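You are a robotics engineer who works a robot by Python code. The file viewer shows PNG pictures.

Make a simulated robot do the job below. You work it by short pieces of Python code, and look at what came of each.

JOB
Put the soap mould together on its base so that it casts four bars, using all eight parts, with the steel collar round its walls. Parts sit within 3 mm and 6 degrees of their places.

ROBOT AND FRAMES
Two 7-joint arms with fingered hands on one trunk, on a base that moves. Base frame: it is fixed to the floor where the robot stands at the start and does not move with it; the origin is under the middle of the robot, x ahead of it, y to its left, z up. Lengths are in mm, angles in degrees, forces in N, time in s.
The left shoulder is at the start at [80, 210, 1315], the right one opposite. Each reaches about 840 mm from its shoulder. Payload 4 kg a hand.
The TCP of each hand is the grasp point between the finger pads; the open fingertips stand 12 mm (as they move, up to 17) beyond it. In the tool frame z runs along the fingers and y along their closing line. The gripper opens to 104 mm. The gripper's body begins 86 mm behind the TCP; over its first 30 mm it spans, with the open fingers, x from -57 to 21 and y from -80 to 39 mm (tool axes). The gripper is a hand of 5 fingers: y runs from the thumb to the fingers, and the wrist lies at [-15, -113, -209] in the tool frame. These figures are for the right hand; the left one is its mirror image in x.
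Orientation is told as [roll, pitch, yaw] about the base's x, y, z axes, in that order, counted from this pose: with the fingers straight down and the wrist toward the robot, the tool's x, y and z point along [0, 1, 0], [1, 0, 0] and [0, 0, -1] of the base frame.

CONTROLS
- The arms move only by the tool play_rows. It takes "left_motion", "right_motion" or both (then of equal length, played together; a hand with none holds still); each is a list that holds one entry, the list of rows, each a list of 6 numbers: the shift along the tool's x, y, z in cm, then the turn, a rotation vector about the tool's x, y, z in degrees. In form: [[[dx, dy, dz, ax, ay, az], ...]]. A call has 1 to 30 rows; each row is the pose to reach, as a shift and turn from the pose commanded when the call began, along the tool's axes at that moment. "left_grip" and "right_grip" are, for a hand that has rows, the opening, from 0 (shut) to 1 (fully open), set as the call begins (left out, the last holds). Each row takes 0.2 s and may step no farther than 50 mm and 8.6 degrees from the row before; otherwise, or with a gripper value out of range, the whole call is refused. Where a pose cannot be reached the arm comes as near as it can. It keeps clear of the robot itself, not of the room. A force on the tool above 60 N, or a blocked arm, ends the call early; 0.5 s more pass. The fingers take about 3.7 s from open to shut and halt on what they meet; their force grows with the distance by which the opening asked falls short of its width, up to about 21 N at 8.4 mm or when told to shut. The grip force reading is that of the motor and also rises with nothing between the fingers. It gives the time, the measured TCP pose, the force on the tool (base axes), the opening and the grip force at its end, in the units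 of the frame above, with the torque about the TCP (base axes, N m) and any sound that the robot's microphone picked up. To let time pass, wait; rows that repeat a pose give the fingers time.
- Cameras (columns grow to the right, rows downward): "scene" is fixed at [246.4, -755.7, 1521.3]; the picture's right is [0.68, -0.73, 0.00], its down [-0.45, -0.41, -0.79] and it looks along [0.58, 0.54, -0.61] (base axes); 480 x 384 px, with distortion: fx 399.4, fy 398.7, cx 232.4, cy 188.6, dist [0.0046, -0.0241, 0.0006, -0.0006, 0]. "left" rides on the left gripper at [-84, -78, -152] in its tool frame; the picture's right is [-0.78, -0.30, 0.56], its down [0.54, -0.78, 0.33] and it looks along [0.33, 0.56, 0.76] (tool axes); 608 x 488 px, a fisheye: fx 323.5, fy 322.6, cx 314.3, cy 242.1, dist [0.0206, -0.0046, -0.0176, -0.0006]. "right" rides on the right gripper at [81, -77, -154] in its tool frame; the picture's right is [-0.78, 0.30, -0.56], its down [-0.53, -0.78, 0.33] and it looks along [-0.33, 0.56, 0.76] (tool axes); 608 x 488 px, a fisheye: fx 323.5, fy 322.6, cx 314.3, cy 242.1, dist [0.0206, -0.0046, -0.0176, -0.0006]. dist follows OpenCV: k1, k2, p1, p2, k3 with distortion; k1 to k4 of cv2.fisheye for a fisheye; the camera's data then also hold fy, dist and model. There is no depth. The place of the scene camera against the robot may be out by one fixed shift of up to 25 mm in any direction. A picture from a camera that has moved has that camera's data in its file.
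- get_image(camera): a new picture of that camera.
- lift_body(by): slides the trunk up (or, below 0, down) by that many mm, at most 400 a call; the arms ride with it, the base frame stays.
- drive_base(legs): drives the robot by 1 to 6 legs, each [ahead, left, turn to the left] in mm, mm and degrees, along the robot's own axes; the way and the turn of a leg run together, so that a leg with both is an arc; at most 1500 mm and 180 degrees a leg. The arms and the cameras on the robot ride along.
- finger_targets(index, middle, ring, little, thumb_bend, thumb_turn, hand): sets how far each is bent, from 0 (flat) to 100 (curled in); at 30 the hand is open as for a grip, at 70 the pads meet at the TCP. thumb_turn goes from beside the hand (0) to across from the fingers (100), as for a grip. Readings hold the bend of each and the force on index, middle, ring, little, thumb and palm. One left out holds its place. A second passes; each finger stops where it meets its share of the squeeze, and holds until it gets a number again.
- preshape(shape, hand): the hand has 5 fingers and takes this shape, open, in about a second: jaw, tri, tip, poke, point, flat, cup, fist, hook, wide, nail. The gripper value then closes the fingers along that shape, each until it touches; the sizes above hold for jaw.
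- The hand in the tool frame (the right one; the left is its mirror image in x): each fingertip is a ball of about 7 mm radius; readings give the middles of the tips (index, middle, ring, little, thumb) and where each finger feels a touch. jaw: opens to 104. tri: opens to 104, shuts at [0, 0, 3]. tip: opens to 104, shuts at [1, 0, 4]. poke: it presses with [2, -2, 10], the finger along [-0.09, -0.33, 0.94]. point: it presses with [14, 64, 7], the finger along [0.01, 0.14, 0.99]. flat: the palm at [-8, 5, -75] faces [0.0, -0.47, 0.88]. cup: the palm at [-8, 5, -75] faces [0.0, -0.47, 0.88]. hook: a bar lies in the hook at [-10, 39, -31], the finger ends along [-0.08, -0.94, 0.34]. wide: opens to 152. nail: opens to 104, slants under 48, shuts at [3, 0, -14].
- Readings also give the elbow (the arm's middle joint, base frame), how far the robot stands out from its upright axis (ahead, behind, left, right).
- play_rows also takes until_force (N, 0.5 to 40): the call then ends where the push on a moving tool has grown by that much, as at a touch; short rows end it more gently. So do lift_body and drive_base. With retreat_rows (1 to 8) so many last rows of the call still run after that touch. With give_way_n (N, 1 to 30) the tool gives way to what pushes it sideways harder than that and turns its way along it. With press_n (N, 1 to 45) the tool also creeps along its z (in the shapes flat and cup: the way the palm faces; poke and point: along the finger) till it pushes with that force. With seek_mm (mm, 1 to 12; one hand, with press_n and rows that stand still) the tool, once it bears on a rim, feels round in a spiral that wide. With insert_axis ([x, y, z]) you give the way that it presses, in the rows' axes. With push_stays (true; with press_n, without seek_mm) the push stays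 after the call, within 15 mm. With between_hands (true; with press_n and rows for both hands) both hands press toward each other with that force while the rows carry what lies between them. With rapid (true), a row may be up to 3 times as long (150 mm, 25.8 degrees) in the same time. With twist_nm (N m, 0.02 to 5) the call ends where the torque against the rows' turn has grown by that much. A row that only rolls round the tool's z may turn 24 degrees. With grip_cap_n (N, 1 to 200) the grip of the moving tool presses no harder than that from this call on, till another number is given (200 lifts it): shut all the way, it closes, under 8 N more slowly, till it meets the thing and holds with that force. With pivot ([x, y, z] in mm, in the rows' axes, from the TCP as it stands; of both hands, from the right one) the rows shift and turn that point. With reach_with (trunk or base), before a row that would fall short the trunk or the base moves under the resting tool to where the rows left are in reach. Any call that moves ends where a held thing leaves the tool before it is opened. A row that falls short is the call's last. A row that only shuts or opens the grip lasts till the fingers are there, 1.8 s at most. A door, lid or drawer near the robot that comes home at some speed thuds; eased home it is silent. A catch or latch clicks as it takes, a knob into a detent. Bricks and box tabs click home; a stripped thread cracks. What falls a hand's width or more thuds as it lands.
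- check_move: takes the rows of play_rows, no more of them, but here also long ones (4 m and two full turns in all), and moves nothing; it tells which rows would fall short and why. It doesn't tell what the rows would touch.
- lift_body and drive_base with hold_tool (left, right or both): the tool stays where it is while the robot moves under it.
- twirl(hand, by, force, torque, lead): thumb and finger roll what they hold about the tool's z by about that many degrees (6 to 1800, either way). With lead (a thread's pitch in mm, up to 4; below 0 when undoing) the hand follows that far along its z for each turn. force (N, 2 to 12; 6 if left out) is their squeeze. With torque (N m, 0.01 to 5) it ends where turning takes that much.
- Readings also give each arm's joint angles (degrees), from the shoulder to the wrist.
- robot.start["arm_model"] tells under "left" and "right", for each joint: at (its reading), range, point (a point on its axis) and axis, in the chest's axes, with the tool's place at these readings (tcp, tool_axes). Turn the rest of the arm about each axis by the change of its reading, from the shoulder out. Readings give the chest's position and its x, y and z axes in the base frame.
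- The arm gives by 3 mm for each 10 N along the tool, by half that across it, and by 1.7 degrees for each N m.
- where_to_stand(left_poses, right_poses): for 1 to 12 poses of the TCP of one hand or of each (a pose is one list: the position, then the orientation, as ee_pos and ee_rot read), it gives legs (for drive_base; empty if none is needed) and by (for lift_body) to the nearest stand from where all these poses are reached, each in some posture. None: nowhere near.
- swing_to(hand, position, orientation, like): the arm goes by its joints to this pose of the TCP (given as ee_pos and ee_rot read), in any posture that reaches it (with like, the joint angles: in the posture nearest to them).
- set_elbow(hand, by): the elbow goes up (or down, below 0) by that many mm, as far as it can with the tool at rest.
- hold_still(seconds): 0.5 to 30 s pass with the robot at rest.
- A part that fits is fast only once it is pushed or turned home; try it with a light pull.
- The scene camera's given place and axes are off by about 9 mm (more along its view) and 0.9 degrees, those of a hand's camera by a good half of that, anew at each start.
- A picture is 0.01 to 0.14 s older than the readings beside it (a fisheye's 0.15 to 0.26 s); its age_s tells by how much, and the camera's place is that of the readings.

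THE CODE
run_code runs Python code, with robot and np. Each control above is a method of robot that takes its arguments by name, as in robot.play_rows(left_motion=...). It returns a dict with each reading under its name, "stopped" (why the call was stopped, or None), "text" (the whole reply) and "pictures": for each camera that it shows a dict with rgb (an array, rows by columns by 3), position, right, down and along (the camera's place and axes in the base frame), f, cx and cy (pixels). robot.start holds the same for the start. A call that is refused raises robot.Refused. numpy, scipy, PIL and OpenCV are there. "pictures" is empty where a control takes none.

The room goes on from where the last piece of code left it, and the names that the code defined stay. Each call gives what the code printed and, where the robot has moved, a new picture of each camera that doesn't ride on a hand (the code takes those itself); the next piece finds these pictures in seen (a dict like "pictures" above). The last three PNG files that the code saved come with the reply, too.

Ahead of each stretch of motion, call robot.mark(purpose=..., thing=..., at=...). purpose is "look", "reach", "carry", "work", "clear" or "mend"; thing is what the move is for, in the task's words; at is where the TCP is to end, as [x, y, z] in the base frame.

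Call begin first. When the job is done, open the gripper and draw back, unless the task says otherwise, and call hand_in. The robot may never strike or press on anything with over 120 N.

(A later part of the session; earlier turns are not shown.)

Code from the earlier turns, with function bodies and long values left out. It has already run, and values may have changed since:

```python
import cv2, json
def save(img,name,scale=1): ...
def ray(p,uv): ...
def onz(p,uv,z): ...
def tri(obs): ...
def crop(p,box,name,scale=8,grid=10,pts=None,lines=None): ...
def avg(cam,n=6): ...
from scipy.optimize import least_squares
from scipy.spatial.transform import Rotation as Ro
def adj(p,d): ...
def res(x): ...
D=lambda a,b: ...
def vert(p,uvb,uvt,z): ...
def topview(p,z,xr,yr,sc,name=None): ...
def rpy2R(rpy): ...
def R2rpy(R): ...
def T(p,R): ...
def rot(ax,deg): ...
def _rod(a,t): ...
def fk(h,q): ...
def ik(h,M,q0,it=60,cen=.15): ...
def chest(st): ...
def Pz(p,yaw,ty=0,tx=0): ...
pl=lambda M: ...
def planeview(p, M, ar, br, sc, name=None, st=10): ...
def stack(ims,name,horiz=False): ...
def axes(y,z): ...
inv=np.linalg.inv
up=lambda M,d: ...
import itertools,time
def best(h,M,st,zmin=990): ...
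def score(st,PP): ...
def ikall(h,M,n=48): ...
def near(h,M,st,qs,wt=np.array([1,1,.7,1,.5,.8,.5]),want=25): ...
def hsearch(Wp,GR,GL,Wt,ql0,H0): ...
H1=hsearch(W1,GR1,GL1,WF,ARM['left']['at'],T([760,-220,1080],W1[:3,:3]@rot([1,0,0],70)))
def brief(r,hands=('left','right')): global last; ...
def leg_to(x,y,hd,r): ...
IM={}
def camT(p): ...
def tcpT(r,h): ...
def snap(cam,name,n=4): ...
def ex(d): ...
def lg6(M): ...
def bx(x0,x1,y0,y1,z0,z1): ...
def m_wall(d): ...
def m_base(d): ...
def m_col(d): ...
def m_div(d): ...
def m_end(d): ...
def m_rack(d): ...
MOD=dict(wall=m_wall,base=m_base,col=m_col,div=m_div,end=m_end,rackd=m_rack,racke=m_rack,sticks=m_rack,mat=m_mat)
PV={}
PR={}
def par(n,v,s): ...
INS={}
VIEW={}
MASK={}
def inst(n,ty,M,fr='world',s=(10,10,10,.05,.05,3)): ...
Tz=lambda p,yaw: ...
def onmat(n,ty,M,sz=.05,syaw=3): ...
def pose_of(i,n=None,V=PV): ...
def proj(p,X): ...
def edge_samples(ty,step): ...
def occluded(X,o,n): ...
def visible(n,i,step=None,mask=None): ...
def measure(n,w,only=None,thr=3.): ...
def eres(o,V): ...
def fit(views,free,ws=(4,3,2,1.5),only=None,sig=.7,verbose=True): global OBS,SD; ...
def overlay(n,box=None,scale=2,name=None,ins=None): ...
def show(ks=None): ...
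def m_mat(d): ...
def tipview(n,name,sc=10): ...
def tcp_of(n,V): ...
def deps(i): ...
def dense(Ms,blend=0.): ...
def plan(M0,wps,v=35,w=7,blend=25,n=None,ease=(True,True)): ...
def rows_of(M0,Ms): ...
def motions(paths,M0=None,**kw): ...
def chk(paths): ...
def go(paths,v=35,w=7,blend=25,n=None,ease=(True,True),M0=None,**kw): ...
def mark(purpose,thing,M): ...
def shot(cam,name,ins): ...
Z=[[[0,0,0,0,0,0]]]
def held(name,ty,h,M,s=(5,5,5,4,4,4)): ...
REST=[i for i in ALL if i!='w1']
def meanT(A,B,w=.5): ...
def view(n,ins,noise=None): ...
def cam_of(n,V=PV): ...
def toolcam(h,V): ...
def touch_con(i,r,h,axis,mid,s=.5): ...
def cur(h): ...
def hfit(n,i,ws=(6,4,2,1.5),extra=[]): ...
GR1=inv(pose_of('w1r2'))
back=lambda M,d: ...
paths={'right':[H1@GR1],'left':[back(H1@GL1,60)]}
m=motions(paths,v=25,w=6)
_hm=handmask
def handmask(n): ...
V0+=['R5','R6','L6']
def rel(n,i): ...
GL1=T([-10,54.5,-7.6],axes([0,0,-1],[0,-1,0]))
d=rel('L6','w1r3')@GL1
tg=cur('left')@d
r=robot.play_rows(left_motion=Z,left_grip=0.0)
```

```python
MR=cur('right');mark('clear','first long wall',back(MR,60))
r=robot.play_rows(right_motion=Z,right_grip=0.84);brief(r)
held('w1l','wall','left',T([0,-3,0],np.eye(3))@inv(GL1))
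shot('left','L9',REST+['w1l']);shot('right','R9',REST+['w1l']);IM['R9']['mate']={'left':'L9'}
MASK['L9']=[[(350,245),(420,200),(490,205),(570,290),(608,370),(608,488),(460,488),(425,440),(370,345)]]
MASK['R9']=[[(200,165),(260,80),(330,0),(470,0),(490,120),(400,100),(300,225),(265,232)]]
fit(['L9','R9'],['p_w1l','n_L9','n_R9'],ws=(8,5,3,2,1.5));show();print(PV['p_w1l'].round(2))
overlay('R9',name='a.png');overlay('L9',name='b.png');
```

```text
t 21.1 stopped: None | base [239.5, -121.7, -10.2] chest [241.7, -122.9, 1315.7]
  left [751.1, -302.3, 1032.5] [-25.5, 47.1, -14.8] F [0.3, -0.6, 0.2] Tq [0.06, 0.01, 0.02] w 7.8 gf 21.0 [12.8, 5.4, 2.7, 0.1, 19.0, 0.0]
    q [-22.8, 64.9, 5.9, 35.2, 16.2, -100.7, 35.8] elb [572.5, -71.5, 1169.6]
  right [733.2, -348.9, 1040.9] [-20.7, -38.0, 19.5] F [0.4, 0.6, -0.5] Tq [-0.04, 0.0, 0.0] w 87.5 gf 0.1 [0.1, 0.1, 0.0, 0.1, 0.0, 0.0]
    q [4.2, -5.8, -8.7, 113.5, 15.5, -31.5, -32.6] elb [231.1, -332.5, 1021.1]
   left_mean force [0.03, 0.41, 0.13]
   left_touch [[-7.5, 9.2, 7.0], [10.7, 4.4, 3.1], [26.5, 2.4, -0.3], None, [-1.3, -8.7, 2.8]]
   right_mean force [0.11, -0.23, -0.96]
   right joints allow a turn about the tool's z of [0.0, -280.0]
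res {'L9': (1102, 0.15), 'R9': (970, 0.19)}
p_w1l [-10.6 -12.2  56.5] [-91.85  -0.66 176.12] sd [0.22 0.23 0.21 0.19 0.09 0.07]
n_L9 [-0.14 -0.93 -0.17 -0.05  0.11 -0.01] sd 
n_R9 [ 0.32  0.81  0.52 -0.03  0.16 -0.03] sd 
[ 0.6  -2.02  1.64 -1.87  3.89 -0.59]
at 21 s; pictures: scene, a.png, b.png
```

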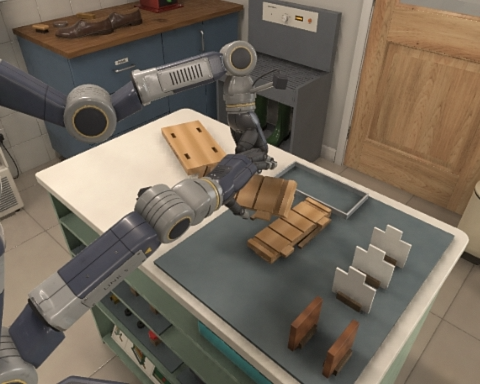

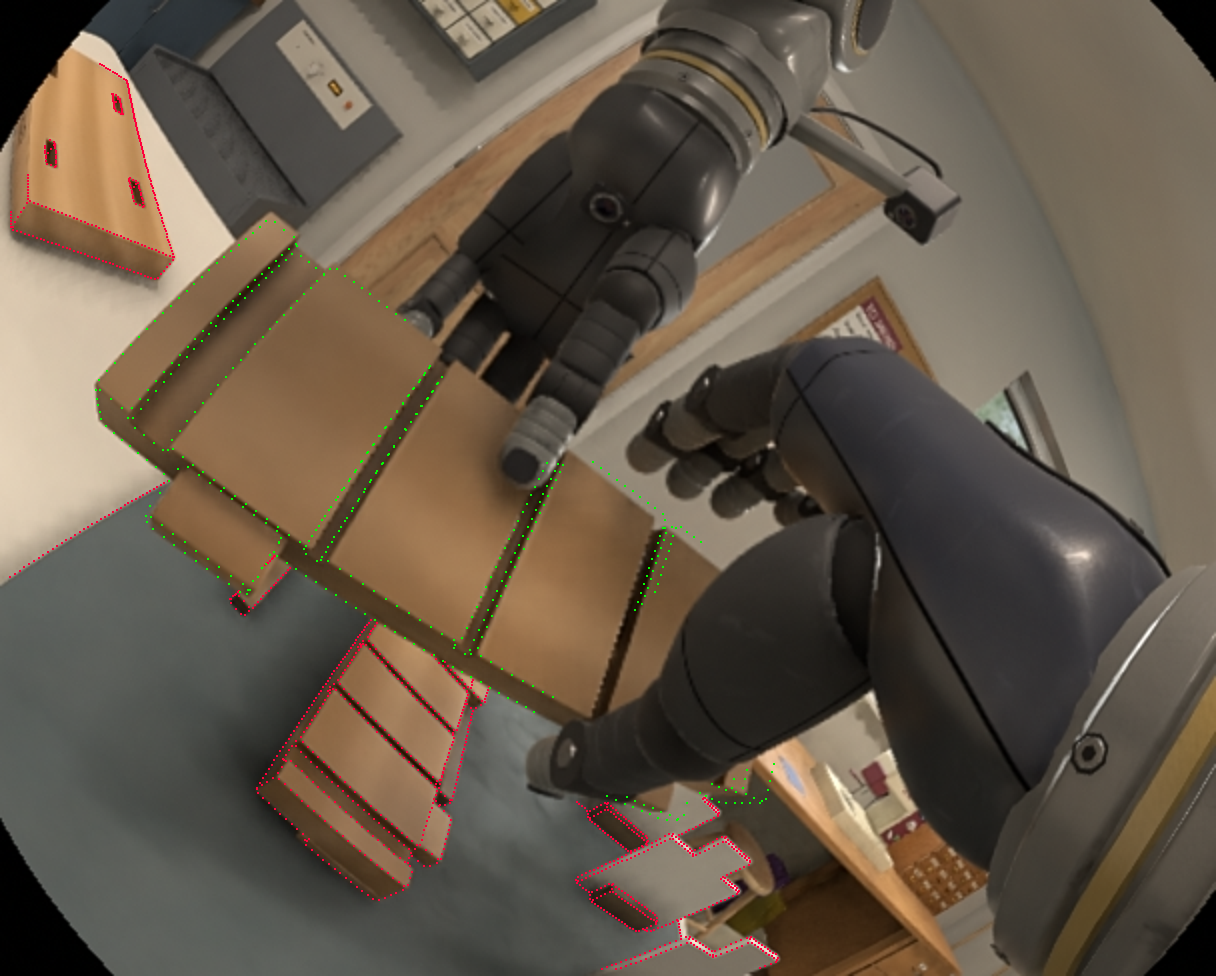

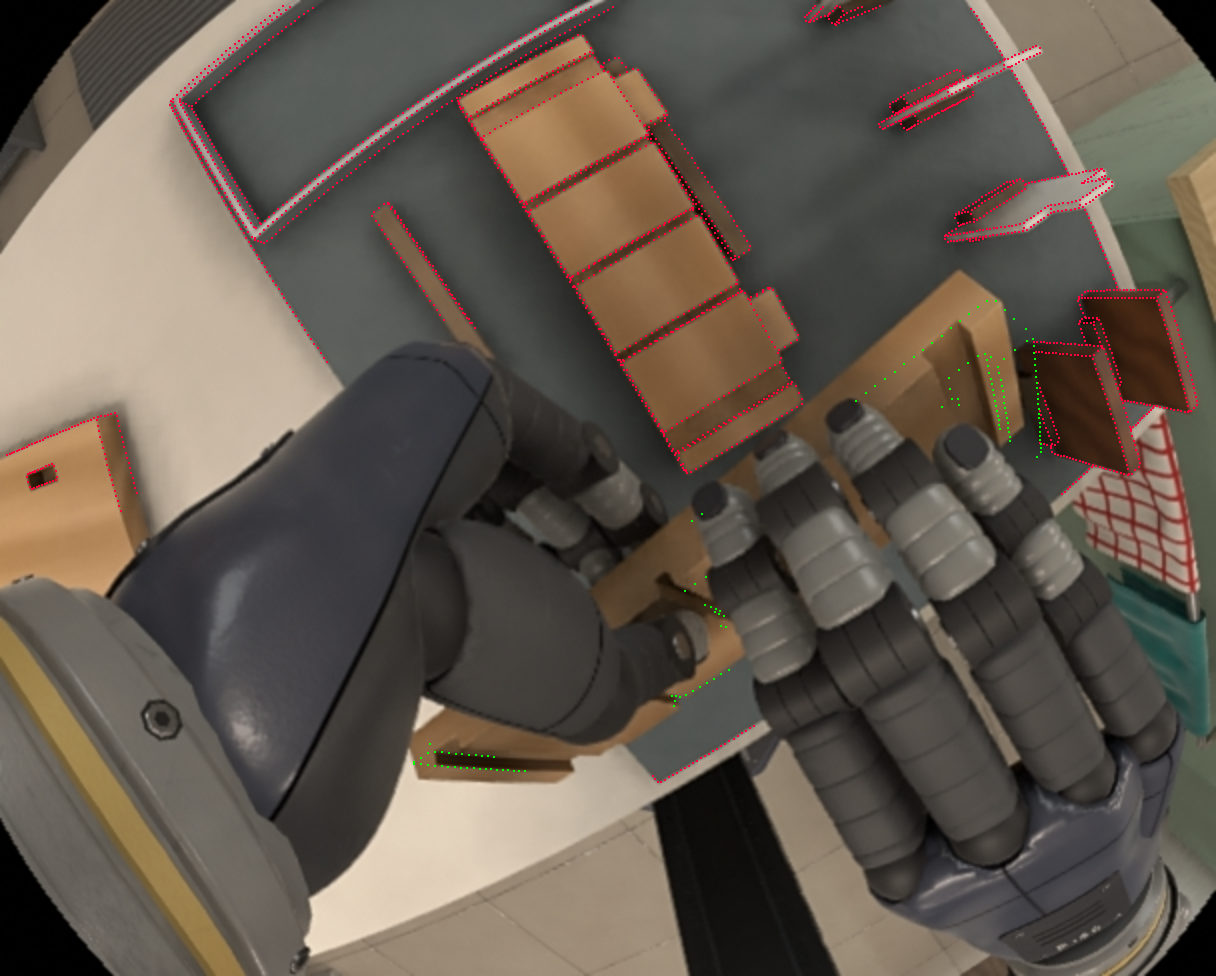

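```python
def pinit(i,obs):
    def f(x):
        V=dict(PV);V['p_'+i]=x
        return np.r_[np.concatenate([proj(cam_of(n,V),(pose_of(i,n,V)@np.r_[X,1])[:3])[0]-np.array(uv) for n,X,uv in obs]),x/30]
    s=least_squares(f,PV['p_'+i]);print('pinit',s.x.round(1),s.fun[:-6].round(1))
    INS[i]['M']=INS[i]['M']@ex(s.x);PV['p_'+i]=np.zeros(6)
h2=lambda u,v:(u/2-.25,v/2-.25)
pinit('w1l',[('L9',[109,69.5,-15.4],h2(959,269)),('L9',[109,69.5,0],h2(1001,302)),('L9',[109,0,0],h2(1024,433)),('L9',[-109,69.5,0],h2(417,778)),('L9',[-109,0,0],h2(556,783)),('R9',[-109,69.5,0],h2(272,211)),('R9',[-109,0,0],h2(95,383)),('R9',[40.4,69.5,0],h2(655,521))])
fit(['L9','R9'],['p_w1l','n_L9','n_R9'],ws=(3,2,1.5));show();print(lg6(GL1@pose_of('w1l')).round(2))
overlay('R9',name='a.png');overlay('L9',name='b.png');
print('wall in right tool',lg6(rel('R9','w1l')).round(1))
```

```text
pinit [ 1.9 -1.7 -0.3 -3.   8.   0.3] [-0.2  1.3 -0.   0.7  0.4 -2.4  0.4 -1.2  0.5  0.3  0.   0.3 -0.2 -1.   0.2 -0.4]
res {'L9': (1255, 0.14), 'R9': (1025, 0.15)}
p_w1l [-11.9  -9.7  55.6] [-92.06   0.4  171.86] sd [0.09 0.15 0.12 0.12 0.05 0.05]
n_L9 [ 0.02 -0.77 -0.06 -0.06  0.09  0.02] sd 
n_R9 [ 0.3   0.84 -0.01 -0.01  0.19 -0.06] sd 
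[ 1.92 -1.07  2.13 -2.03  8.13  0.55]
wall in right tool [  33.5  -34.9    1.3    0.9 -173.9   -3.6]
at 21 s; pictures: a.png, b.png
```

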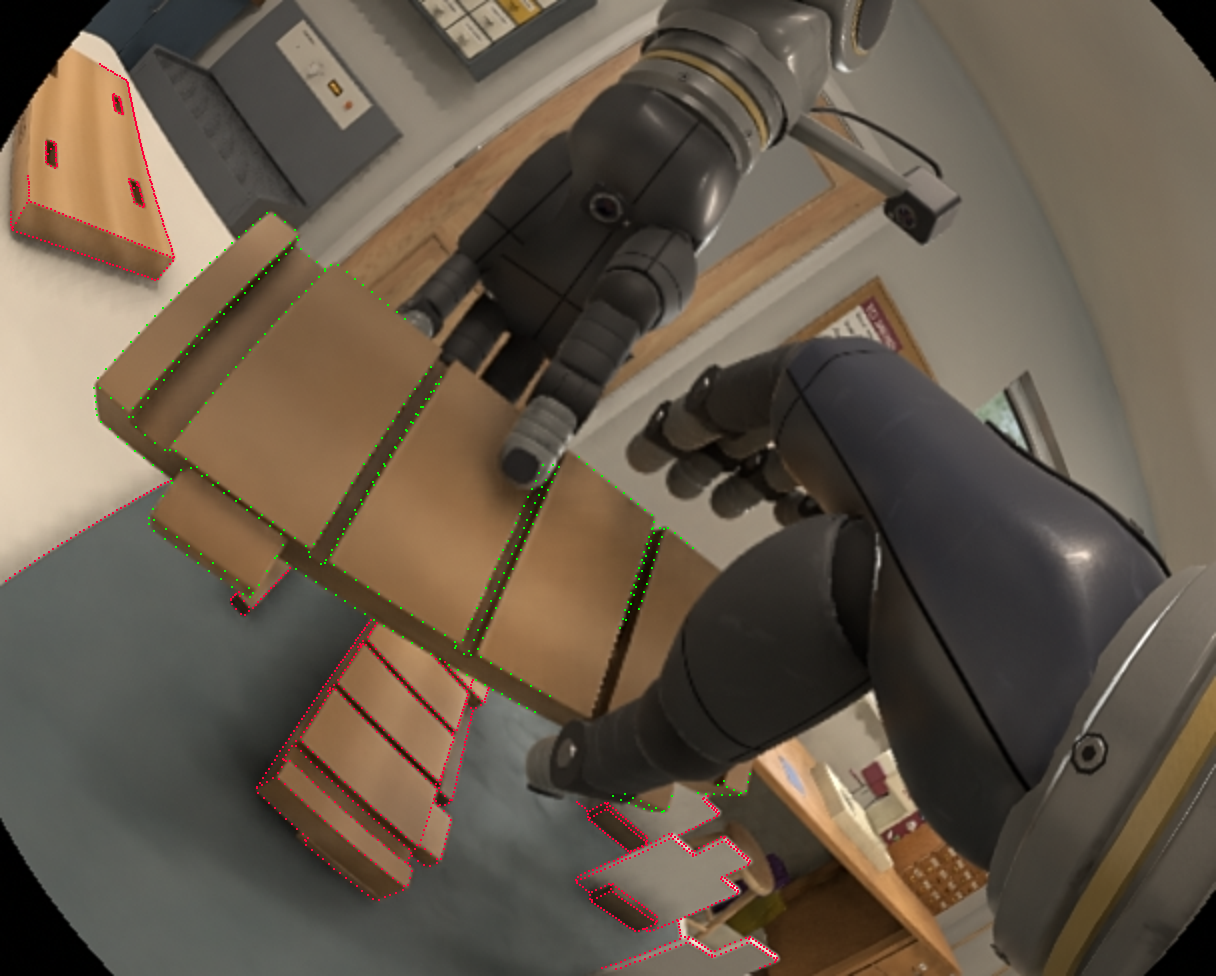

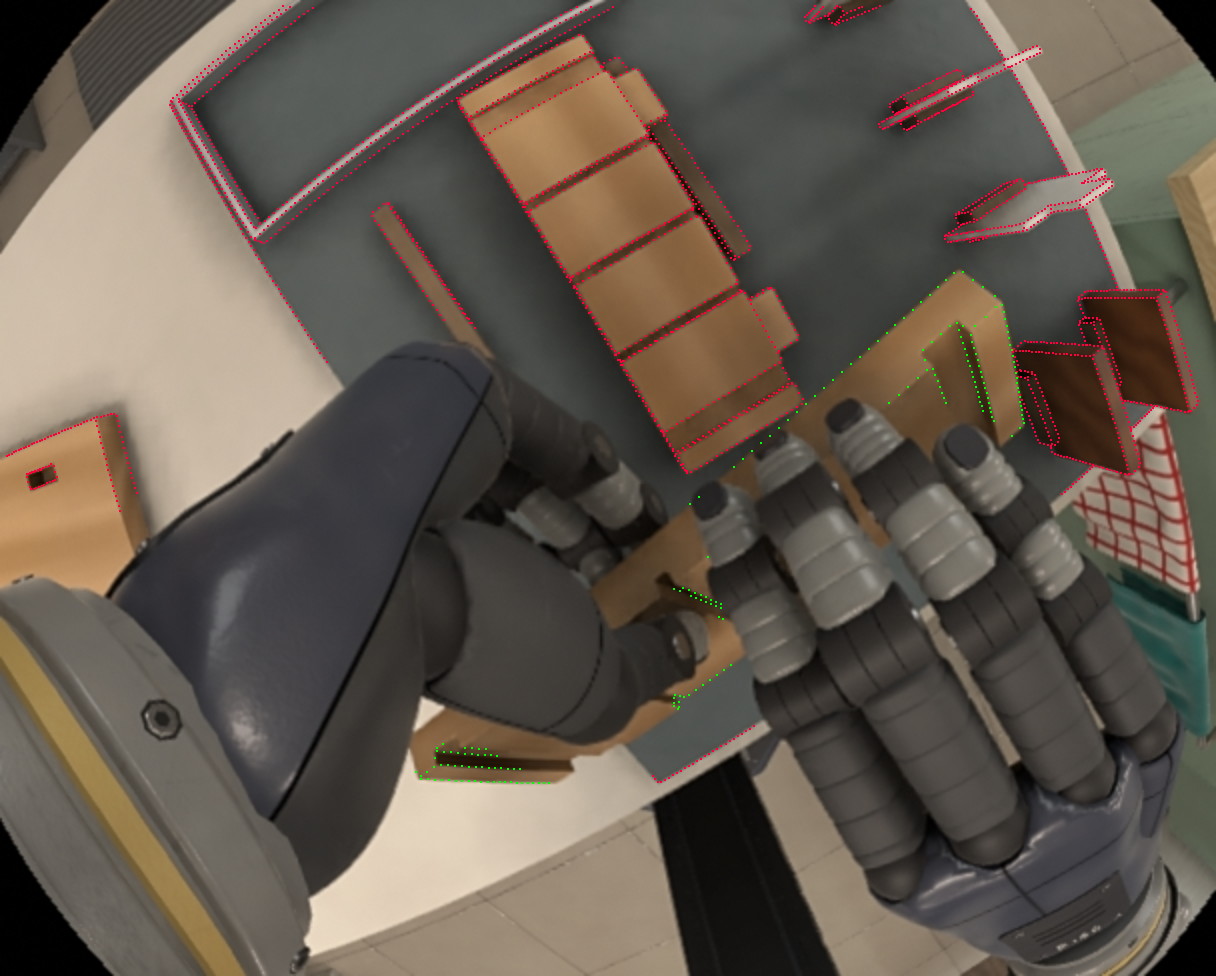

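```python
def wall_slot(s):  # s=+1 far, -1 near; in the base's frame
    return T([s*(PV['base'][3]-PV['wall'][13]),0,0],axes([0,0,1],[-s,0,0]))
WF=pose_of('base')@wall_slot(1);GL=inv(pose_of('w1l'))
ML=cur('left');MR=cur('right')
pl_=plan(ML,[up(WF@GL,38)],v=28,w=6);pr_=plan(MR,[back(MR,60)],v=20)
pl_=[ML]*3+pl_;pr_=pr_+[pr_[-1]]*(len(pl_)-len(pr_))
m=dict(left_motion=rows_of(ML,pl_),right_motion=rows_of(MR,pr_));print(len(pl_),robot.check_move(**m)['text'])
mark('carry','first long wall',WF@GL)
r=robot.play_rows(**m);brief(r)
held('w1l2','wall','left',pose_of('w1l'));shot('left','L10',REST+['w1l2']);overlay('L10',name='b.png');
```

```text
21 every row is in reach
left fingertips at the last pose, as now bent (base frame): [[996.0, 43.0, 976.0], [1003.0, 59.0, 978.0], [1009.0, 74.0, 980.0], [1016.0, 88.0, 994.0], [976.0, 60.0, 977.0]]
right fingertips at the last pose, as now bent (base frame): [[732.0, -322.0, 1109.0], [735.0, -338.0, 1115.0], [734.0, -354.0, 1123.0], [725.0, -366.0, 1137.0], [656.0, -355.0, 1049.0]]
t 26.3 stopped: None | base [239.5, -121.7, -10.2] chest [243.1, -121.9, 1314.1]
  left [987.3, 54.6, 980.5] [0.4, -1.9, -30.9] F [0.3, 0.9, -0.1] Tq [0.03, -0.01, -0.02] w 8.4 gf 21.0 [11.6, 4.4, 4.2, 1.0, 20.8, 0.1]
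    q [15.2, 57.1, 2.5, 39.4, 22.4, -65.7, -41.9] elb [597.1, 88.6, 1137.6]
  right [692.5, -340.0, 1082.9] [-20.6, -37.9, 19.4] F [0.6, 0.8, 0.7] Tq [0.01, 0.01, -0.02] w 87.5 gf 0.2 [0.1, 0.0, 0.0, 0.0, 0.0, 0.0]
    q [4.2, -10.2, -9.3, 126.0, 11.6, -39.4, -28.9] elb [210.7, -328.0, 1023.5]
   left_touch [[-8.5, 9.2, 7.3], [9.6, 5.1, 2.8], [27.2, 3.1, -0.1], [42.5, 1.7, -12.7], [0.8, -9.7, 3.0]]
   left joints allow a turn about the tool's z of [20.0, -100.0]
   right joints allow a turn about the tool's z of [270.0, -290.0]
at 26 s; pictures: scene, b.png
```

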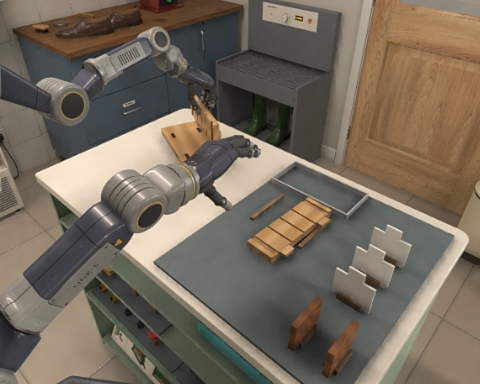

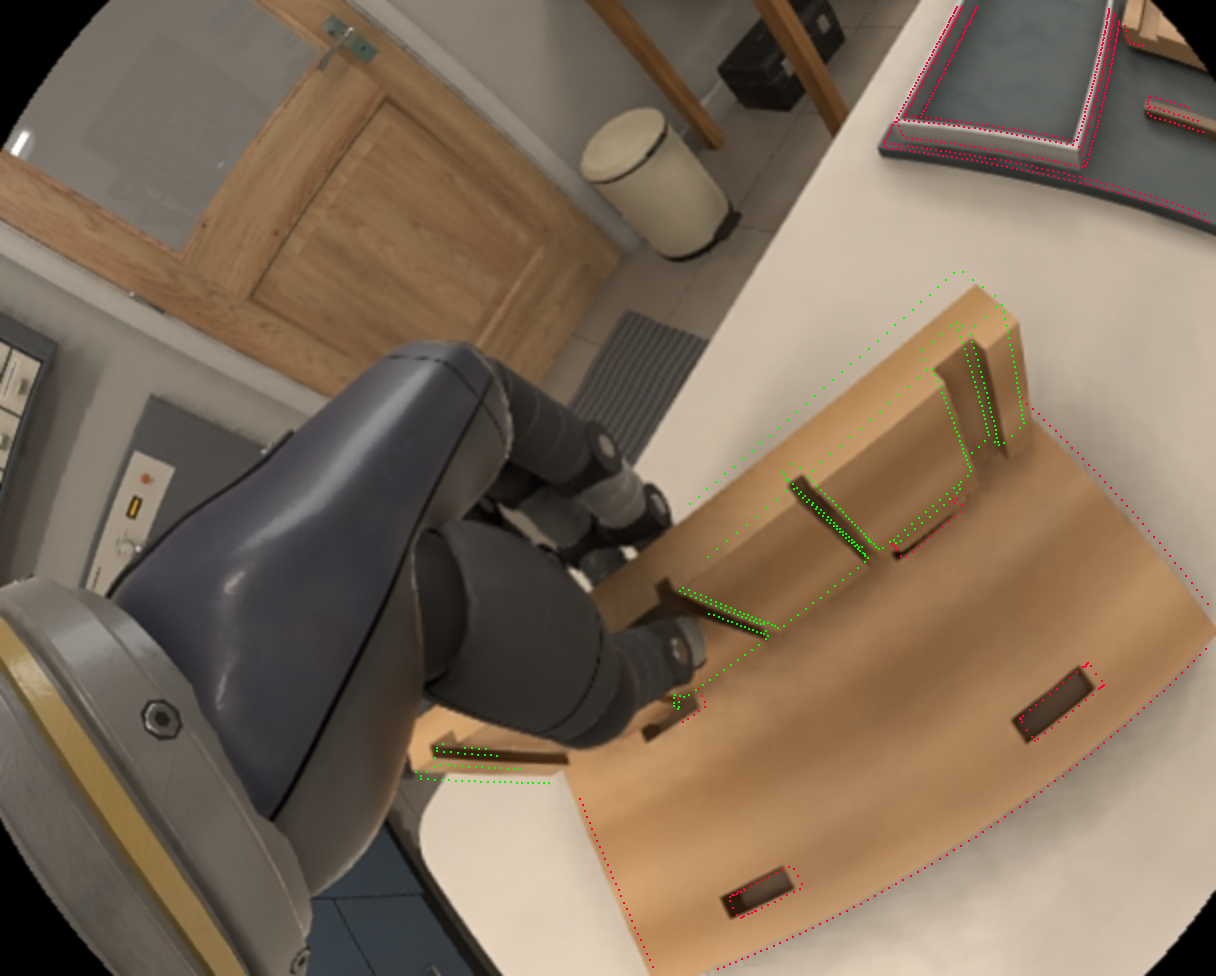

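```python
NS=[2,2,2,.25,.25,.25];view('L10',VIEW['L10'])
pinit('w1l2',[('L10',[109,69.5,-15.4],h2(976,283)),('L10',[109,69.5,0],h2(1019,318)),('L10',[109,0,0],h2(1031,445)),('L10',[-109,69.5,0],h2(415,769)),('L10',[-109,0,0],h2(554,776)),('L10',[85,69.5,0],h2(946,380))])
fit(['L10'],['n_L10'],ws=(8,5,3),only=REST)
fit(['L10'],['p_w1l2','n_L10'],ws=(3,2,1.5));show();print(lg6(GL1@pose_of('w1l2')).round(2))
snap('scene','S10');view('S10',['base','w1l2']);IM['S10']['mate']={'left':'L10'}
overlay('L10',(190,120,608,488),3,name='b.png');overlay('S10',(150,80,250,180),10,name='a.png');crop(IM['L10'],(380,130,580,390),'c.png',5)
```

```text
pinit [-0.6 -1.4  1.3 -0.6 -2.1 -1.1] [ 0.1  0.9 -0.7  0.7  1.  -1.7  0.  -0.5 -0.7  0.8  0.2 -0.3]
res {'L10': (501, 0.16)}
res {'L10': (822, 0.18)}
p_w1l2 [-11.  -10.8  55.6] [-91.41   0.26 174.43] sd [0.09 0.2  0.16 0.17 0.06 0.12]
n_L10 [-2.84 -1.04  0.35 -0.03 -0.22  0.01] sd 
[ 1.02 -1.06  3.17 -1.4   5.56  0.33]
at 26 s; pictures: b.png, a.png, c.png
```

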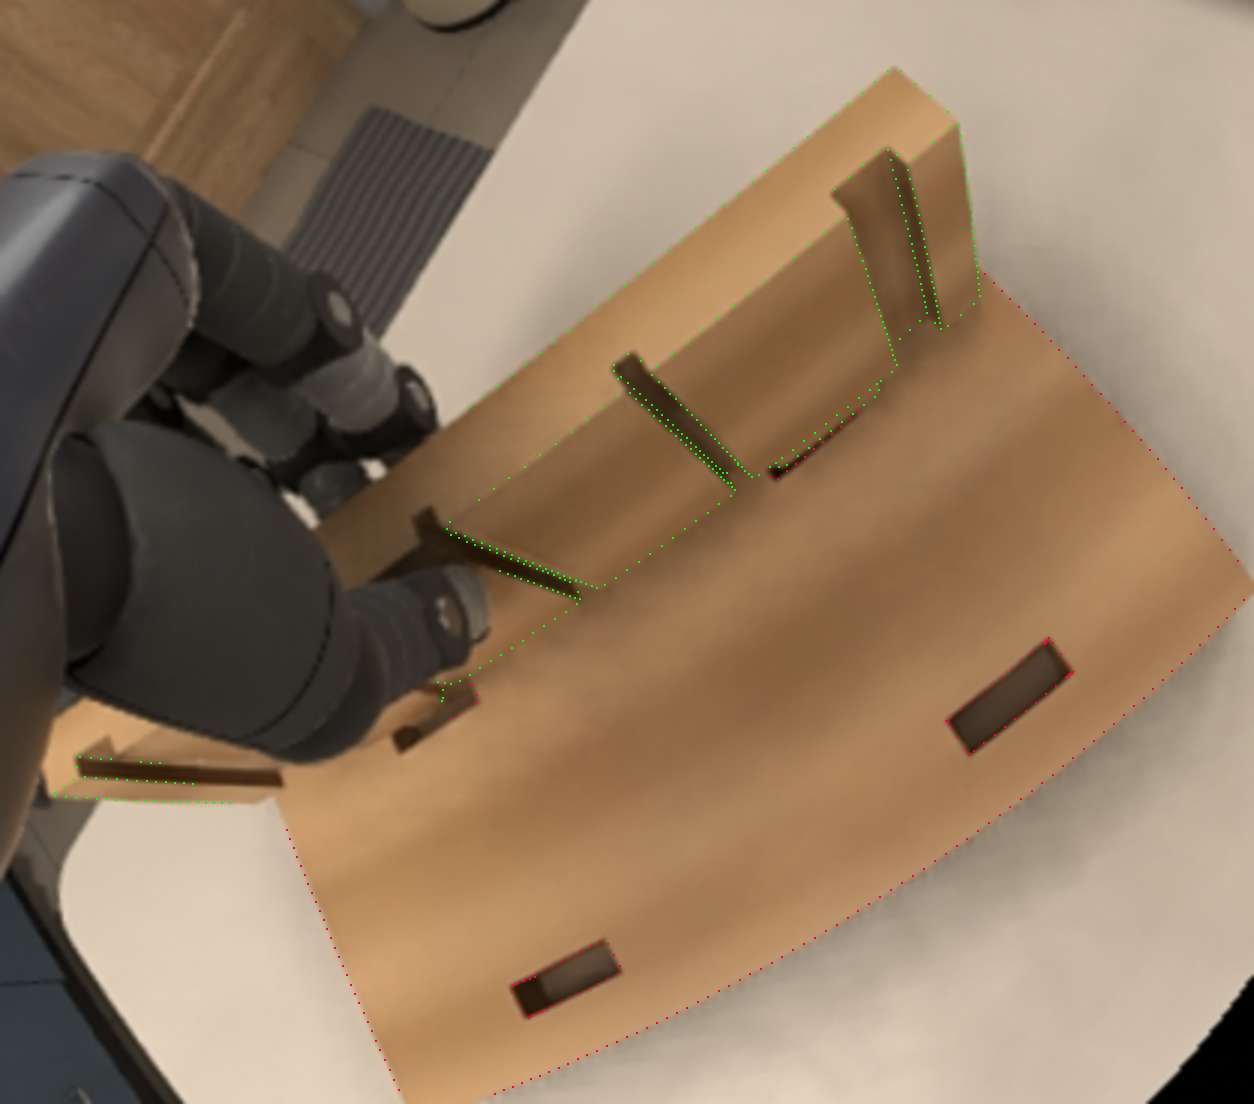

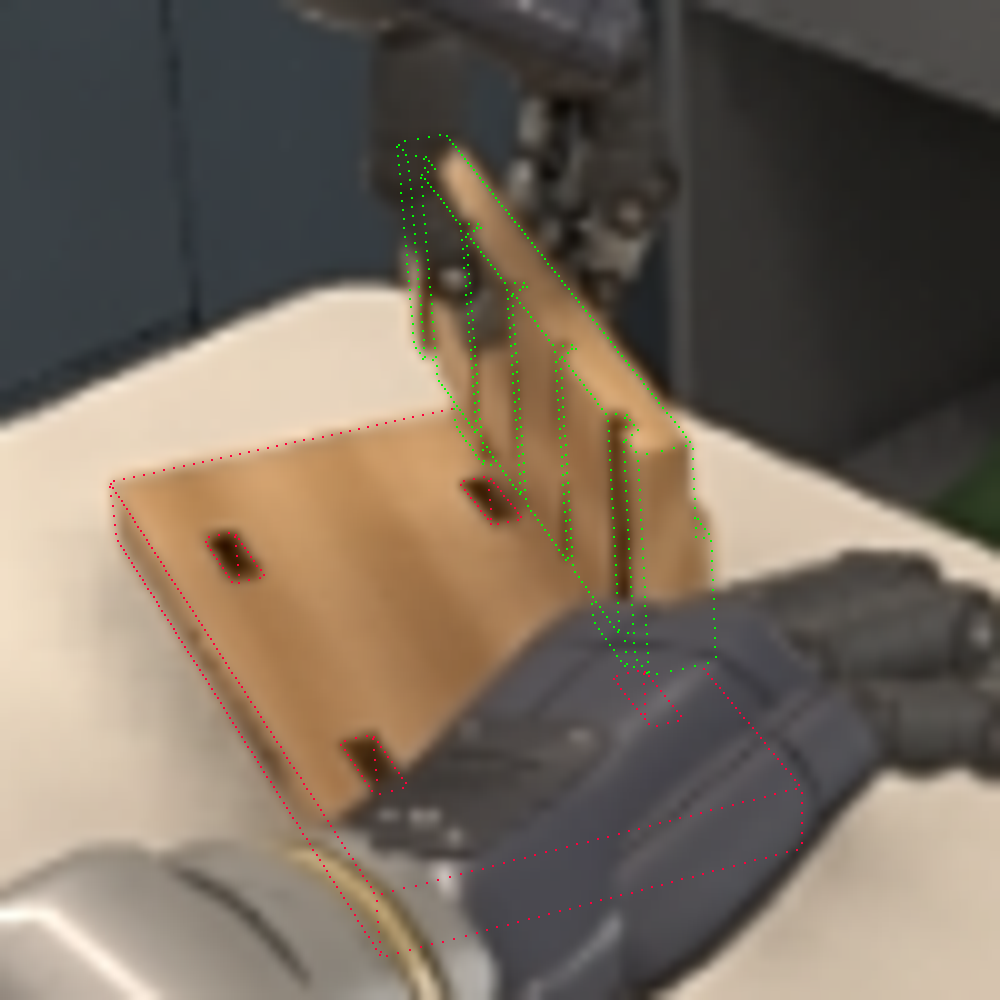

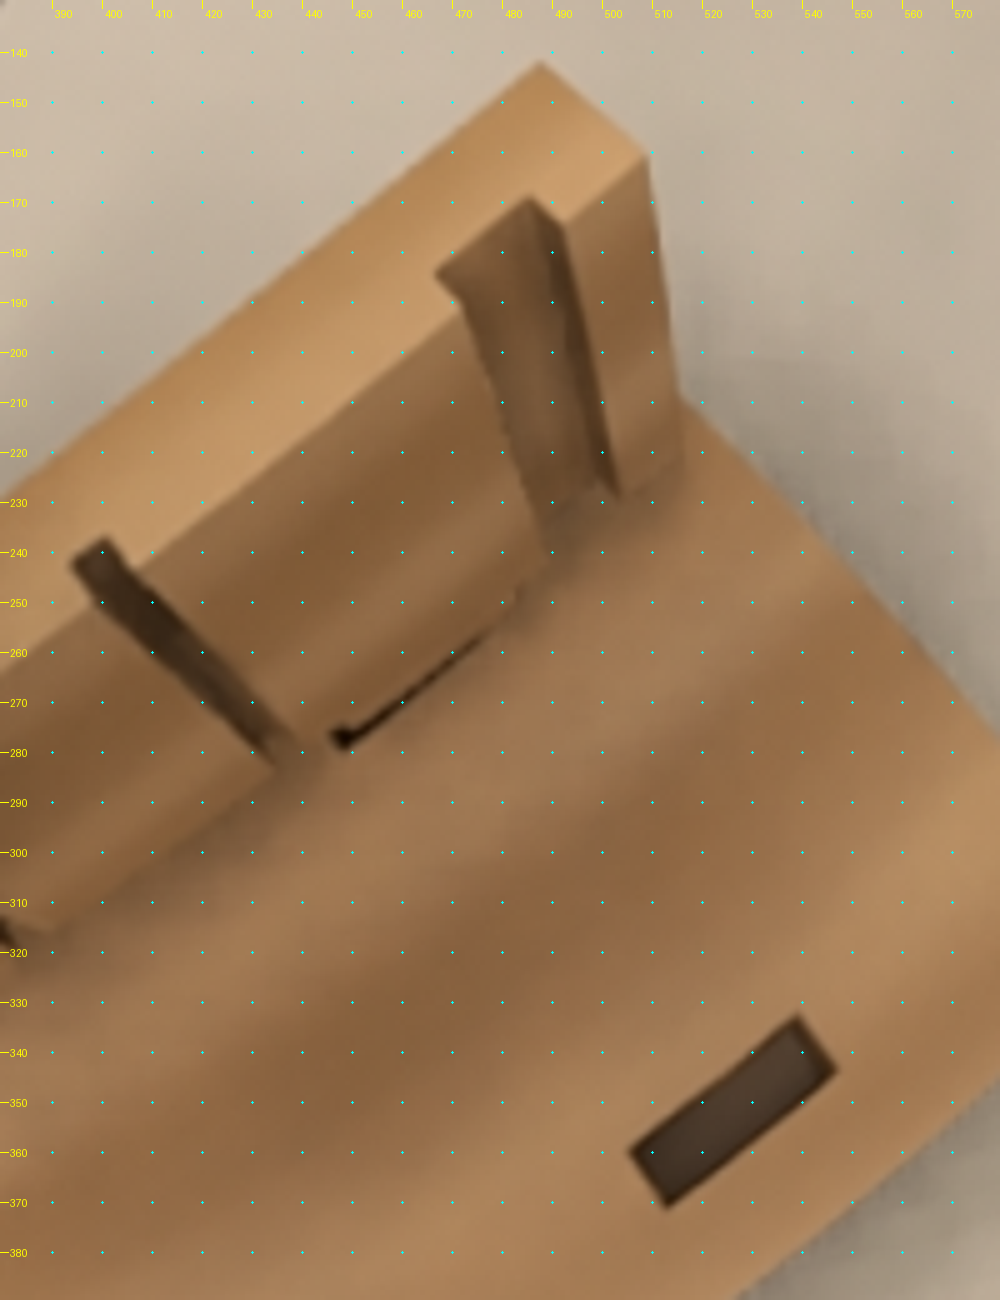

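```python
NS=[1.5,1.5,1.5,.2,.2,.2]
for k in PR:
    if k[:2]=='n_':PR[k][1][:]=NS
MASK['S10']=[[(180,163),(205,139),(222,138),(240,132),(270,132),(270,220),(150,220)],[(185,80),(220,80),(220,112),(208,112),(196,93),(200,116),(191,116),(185,100)]]
V0+=['L9','R9','L10','S10'];t=time.time()
fit(V0,list(PV),ws=(1.5,1.2,1.2));show(['wall','base','col','div','end','he_left','he_right','p_w1l2','p_w2','p_base','p_mat']+['n_'+n for n in V0 if n[0]!='S']);print(time.time()-t)
def err(n,i,Mt): 
    e=lg6(inv(Mt)@pose_of(i,n));print('part in goal frame',e.round(2));return e
WF=pose_of('base')@wall_slot(1);err('L10','w1l2',WF)
overlay('S10',(150,80,250,180),10,name='a.png');
```

```text
res {'S0': (1163, 0.11), 'L0': (742, 0.14), 'R0': (598, 0.13), 'L1': (833, 0.11), 'R1': (1178, 0.14), 'R2': (1194, 0.15), 'R3': (907, 0.14), 'R4': (882, 0.13), 'R5': (963, 0.14), 'R6': (1058, 0.13), 'L6': (1195, 0.12), 'L9': (1246, 0.12), 'R9': (1010, 0.13), 'L10': (826, 0.13), 'S10': (158, 0.18)}
wall [217.99  69.26  15.66  20.03  40.34  91.16  12.81  42.64   4.66   4.91  65.4   29.25  14.8    7.78   9.12] sd 
base [128.39 256.86  20.87  42.56  65.33  10.56  30.59] sd 
col [110.15 227.21  14.84   3.79] sd 
div [78.07 71.23  3.76 31.34 21.95] sd 
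end [77.69 71.54 11.04] sd 
he_left [-10.16   2.1    7.22  -0.29  -0.06   0.03  -0.37  -0.12  -0.91   0.03] sd [0.52 0.52 0.93 0.13 0.14 0.12 0.49 0.68 0.57 0.1 ]
he_right [ 2.23  4.18  5.64  0.06  0.15  0.27  0.43  0.2  -0.05 -0.1 ] sd [0.49 0.51 0.67 0.13 0.13 0.09 0.3  0.59 0.56 0.08]
p_w1l2 [-11.2 -11.   54.9] [-91.44   0.2  174.45] sd [0.45 0.72 0.62 0.21 0.13 0.16]
p_w2 [ 840.3 -410.8  891.6] [ 0.   -0.   -2.93] sd [0.66 0.61 0.75 0.05 0.04 0.11]
p_base [945.9  62.2 886.8] [  0.01  -0.01 -23.01] sd [0.93 0.95 0.83 0.05 0.05 0.12]
p_mat [ 820.3 -437.6  871.4] [-0.02  0.   -0.2 ] sd [1.04 0.67 0.79 0.04 0.04 0.1 ]
n_L0 [-0.68  0.23  0.2  -0.01  0.05  0.03] sd 
n_R0 [ 0.63 -0.1  -0.53 -0.14  0.13 -0.08] sd 
n_L1 [-0.54  0.3   1.62  0.12 -0.   -0.  ] sd 
n_R1 [0.84 1.71 0.68 0.17 0.03 0.  ] sd 
n_R2 [ 1.2   1.15  0.19 -0.06  0.02 -0.14] sd 
n_R3 [-0.56 -0.72 -1.33 -0.02 -0.08  0.05] sd 
n_R4 [-0.44 -0.5  -1.21 -0.12 -0.07 -0.03] sd 
n_R5 [ 0.68 -0.89  0.1   0.04 -0.03 -0.07] sd 
n_R6 [ 0.    0.74  0.18  0.02 -0.16  0.29] sd 
n_L6 [ 0.28 -0.33  0.7  -0.05  0.06 -0.09] sd 
n_L9 [ 0.28 -0.61  0.34 -0.03  0.07 -0.02] sd 
n_R9 [ 0.32  1.02  0.03 -0.04  0.16 -0.  ] sd 
n_L10 [-2.97 -0.4   0.15  0.06 -0.16  0.05] sd 
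18.544371843338013
part in goal frame [ 2.83 37.85  5.1   0.37 -2.37  0.13]
at 26 s; pictures: a.png
```

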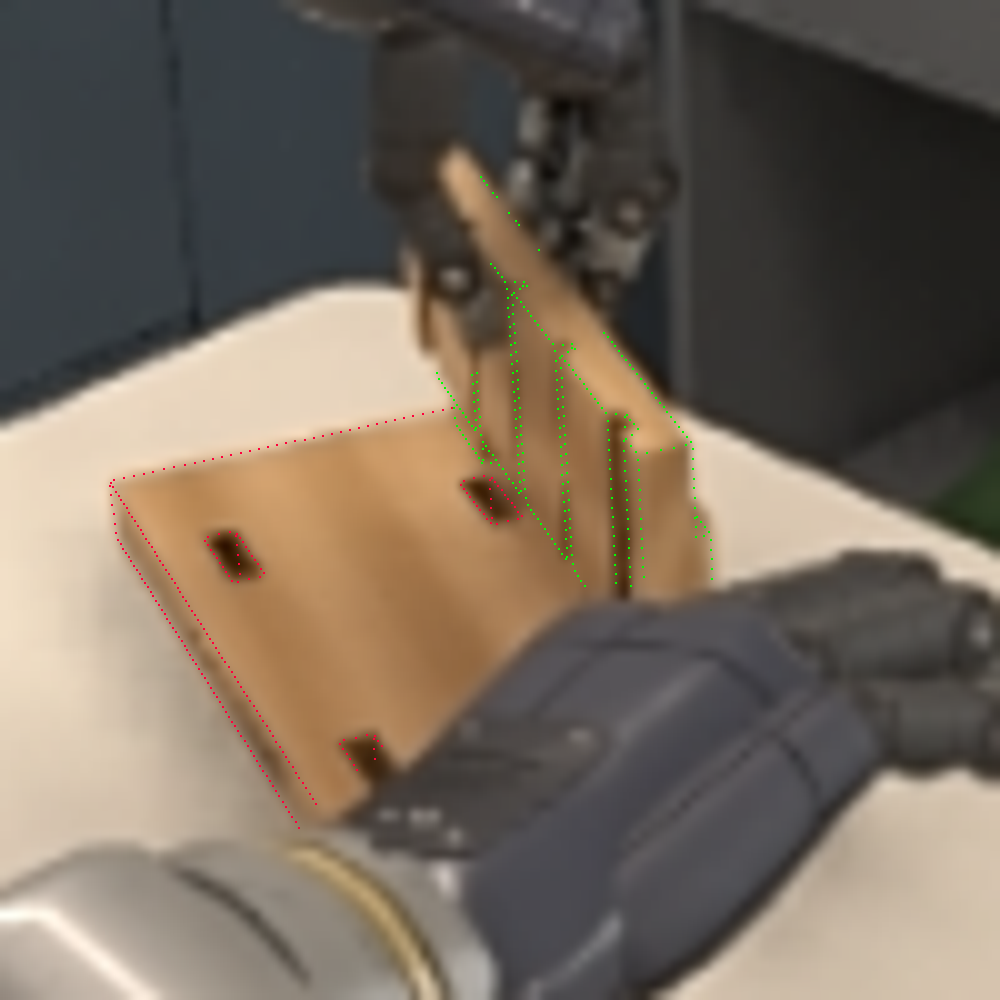

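```python
def carry(n,i,goals,v=8,w=2,blend=5,**kw):
    h=INS[i]['fr'];M0=tcp_of(n,PV);G=inv(pose_of(i))
    m={h+'_motion':rows_of(M0,plan(M0,[g@G for g in goals],v=v,w=w,blend=blend))};print('rows',len(m[h+'_motion'][0]),np.round(m[h+'_motion'][0][-1],2))
    r=robot.play_rows(**m,**kw);brief(r,[h]);return r
CNT=[10]
def look(i,ins,goal=None,ws=(5,3,1.5,1.2),box=None,extra=[],name='b.png'):
    h=INS[i]['fr'];CNT[0]+=1;n=h[0].upper()+str(CNT[0]);j=i.split('_')[0]+'_'+str(CNT[0])
    prev=[k for k in VIEW if IM[k]['cam']==h][-1]
    held(j,INS[i]['ty'],h,pose_of(i),(2,2,2,2,2,2));shot(h,n,ins+[j]);PV['n_'+n]=PV['n_'+prev].copy()
    fit([n],['n_'+n,'p_'+j]+extra,ws=ws);print(n,j,'n',PV['n_'+n].round(2),'slip',PV['p_'+j].round(2),'sd',SD['p_'+j].round(2))
    if goal is not None: err(n,j,goal)
    overlay(n,box or((190,100,608,488) if h=='left' else(20,100,440,488)),3,name=name);return n,j
r=carry('L10','w1l2',[up(WF,18)])
n,j=look('w1l2',REST,WF)
```

```text
rows 5 [ 0.37  0.39  2.    0.39  0.15 -2.37]
t 27.8 stopped: None | base [239.5, -121.7, -10.2] chest [243.2, -122.0, 1314.1]
  left [993.6, 55.7, 960.9] [0.5, -1.5, -28.5] F [-0.3, -0.4, -0.7] Tq [0.05, 0.02, 0.02] w 8.8 gf 20.6 [12.0, 5.0, 2.9, 0.1, 19.3, 0.1]
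    q [14.9, 57.4, 2.6, 35.0, 21.4, -61.0, -40.7] elb [593.9, 90.6, 1135.3]
   left_touch [[-3.0, 7.3, 4.2], [10.0, 5.0, 3.4], [26.0, 2.5, -0.2], None, [0.7, -9.1, 2.3]]
   left joints allow a turn about the tool's z of [20.0, -90.0]
res {'L11': (578, 0.12)}
L11 w1l2_11 n [-3.88  0.2  -0.94 -0.01 -0.1   0.08] slip [-0.33 -1.63 -0.88 -0.85  0.95  1.43] sd [0.22 0.4  0.24 0.21 0.12 0.24]
part in goal frame [-0.25 17.58 -1.89 -0.72  0.98  1.37]
at 28 s; pictures: scene, b.png
```

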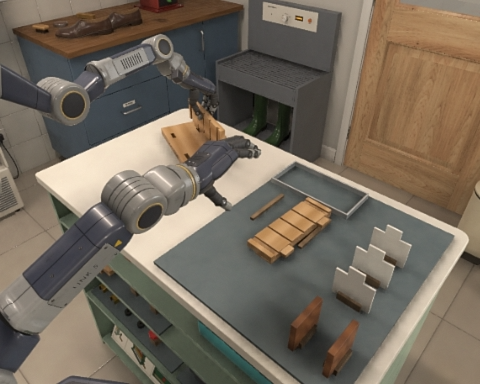

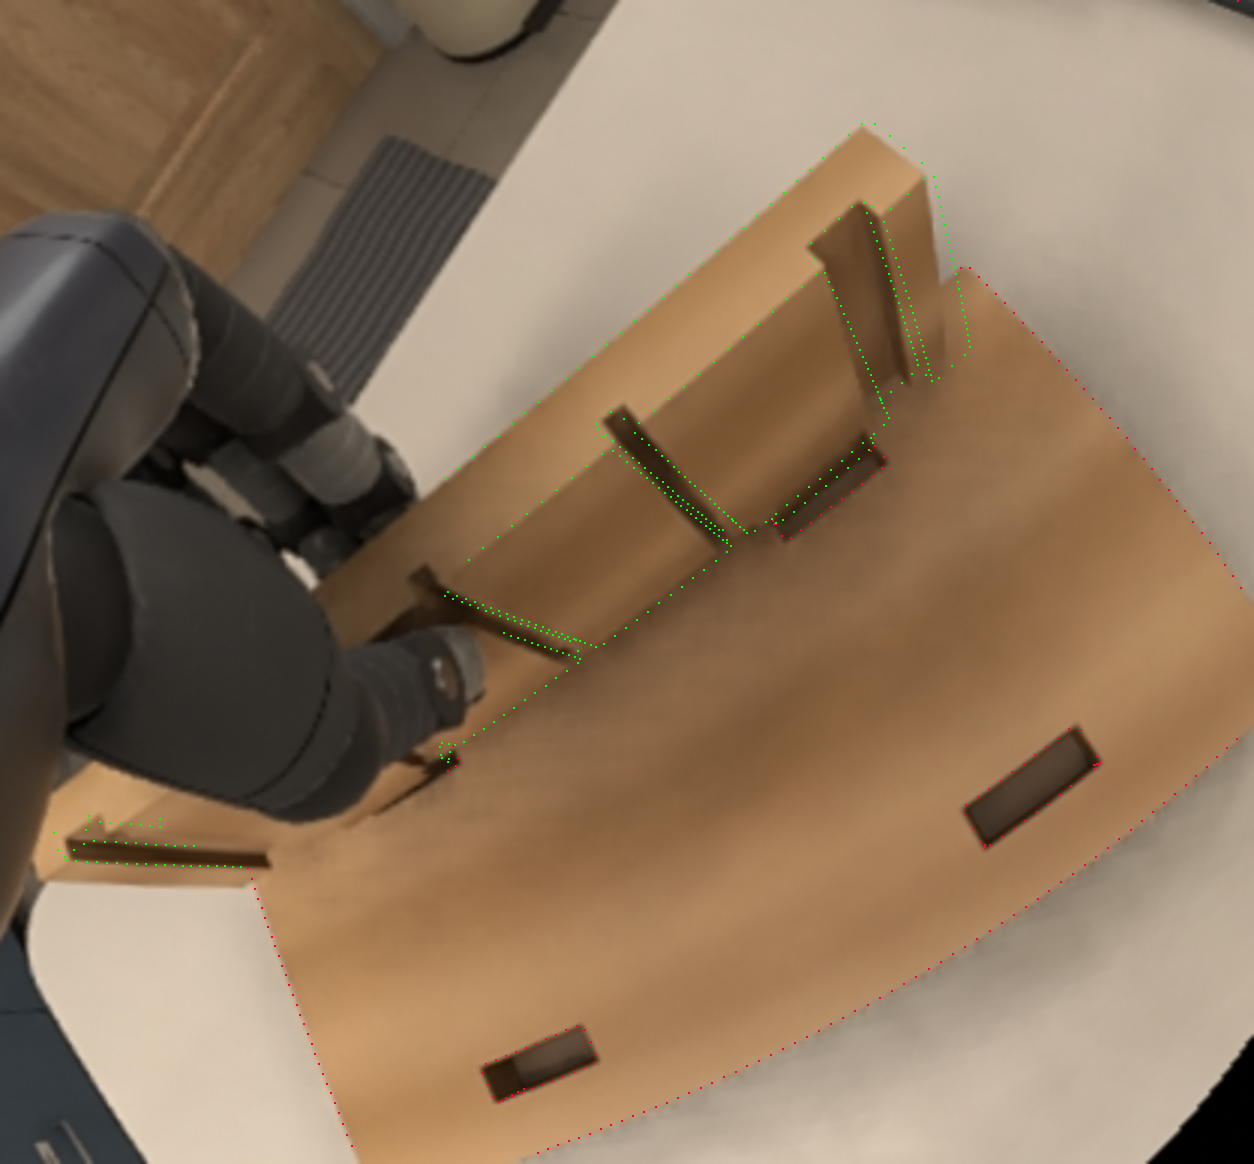

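```python
from scipy.optimize import minimize
def grads(n,s):
    im=cv2.GaussianBlur(IM[n]['rgb'].astype(np.float32),(0,0),.8);gx=cv2.Sobel(im,cv2.CV_32F,1,0)/8;gy=cv2.Sobel(im,cv2.CV_32F,0,1)/8
    a,b,c=(gx*gx).mean(2),(gx*gy).mean(2),(gy*gy).mean(2);m=np.sqrt(a+c)+1e-6;k=(m/(m+3))**2/(m*m)*(1-handmask(n))
    return cv2.GaussianBlur(np.dstack([a*k,b*k,c*k]).astype(np.float32),(0,0),s)
def coarse(n,i,sp=(2,2,2,3,3,3),N=3000,seed=0):
    # random search about the TCP for a held part (or about its origin for a resting one)
    rng=np.random.default_rng(seed);q=cam_of(n);ty=INS[i]['ty'];bi,fr,uv,tg,pl=visible(n,i,3,handmask(n));B=MOD[ty](PV[ty]);Xo=B[bi,0]+fr*(B[bi,1]-B[bi,0])
    M=pose_of(i,n);C=tcp_of(n,PV) if INS[i]['fr']==IM[n]['cam'] else M;L=inv(C)@M;X=Xo@L[:3,:3].T+L[:3,3];nx,ny=-tg[:,1],tg[:,0];w=np.clip(pl/4,.1,1)
    def sc(Dm,G):
        R=Ro.from_rotvec(Dm[:,3:],degrees=True).as_matrix();Y=(np.einsum('kij,nj->kni',R,X)+Dm[:,None,:3])@C[:3,:3].T+C[:3,3]
        U=proj(q,Y.reshape(-1,3)).reshape(len(Dm),-1,2).astype(np.float32);g=cv2.remap(G,U[...,0],U[...,1],cv2.INTER_LINEAR)
        return (((g[...,0]-g[...,2])*(nx*nx-ny*ny)+4*g[...,1]*nx*ny)*w).sum(1)
    sp=np.array(sp,float);Dm=rng.normal(size=(N,6))*sp;Dm[0]=0
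    for s,f in((3,.5),(2,.35),(1.5,.25),(1,.15),(.7,.1),(.7,.05)):
        G=grads(n,s);v=sc(Dm,G);top=Dm[np.argsort(-v)[:60]]
        a,b=rng.integers(0,60,(2,N));Dm=np.r_[top,top[rng.integers(0,60,N)]+rng.normal(size=(N,6))*sp*f*.5+(top[a]-top[b])*rng.uniform(0,.8,(N,1))]
    v=sc(Dm,G);d=Dm[v.argmax()];print('coarse',d.round(2),round(float(v.max()),1),'was',round(float(sc(np.zeros((1,6)),G)[0]),1))
    INS[i]['M']=INS[i]['M']@ex(PV['p_'+i])@inv(L)@ex(d)@L;PV['p_'+i]=np.zeros(6)
coarse(n,j);fit([n],['n_'+n,'p_'+j],ws=(2,1.5,1.2));show();print('slip',lg6(inv(pose_of('w1l2'))@pose_of(j)).round(2));err(n,j,WF)
overlay(n,(190,100,608,488),3,name='b.png');
snap('scene','S11');view('S11',['base',j]);IM['S11']['mate']={'left':n};overlay('S11',(150,80,250,180),10,name='a.png');
```

```text
coarse [-0.28 -1.11 -2.11 -0.87  4.11 -2.44] 146.2 was 93.0
res {'L11': (740, 0.12)}
n_L11 [-3.87  0.2  -0.92 -0.   -0.1   0.08] sd 
p_w1l2_11 [ -7.4 -10.3  55.2] [-91.07  -2.29 171.01] sd [0.09 0.18 0.11 0.12 0.06 0.12]
slip [-3.73 -0.29 -1.1   0.31  3.5  -2.41]
part in goal frame [-3.66 18.91 -2.12  0.44  3.53 -2.47]
at 28 s; pictures: b.png, a.png
```

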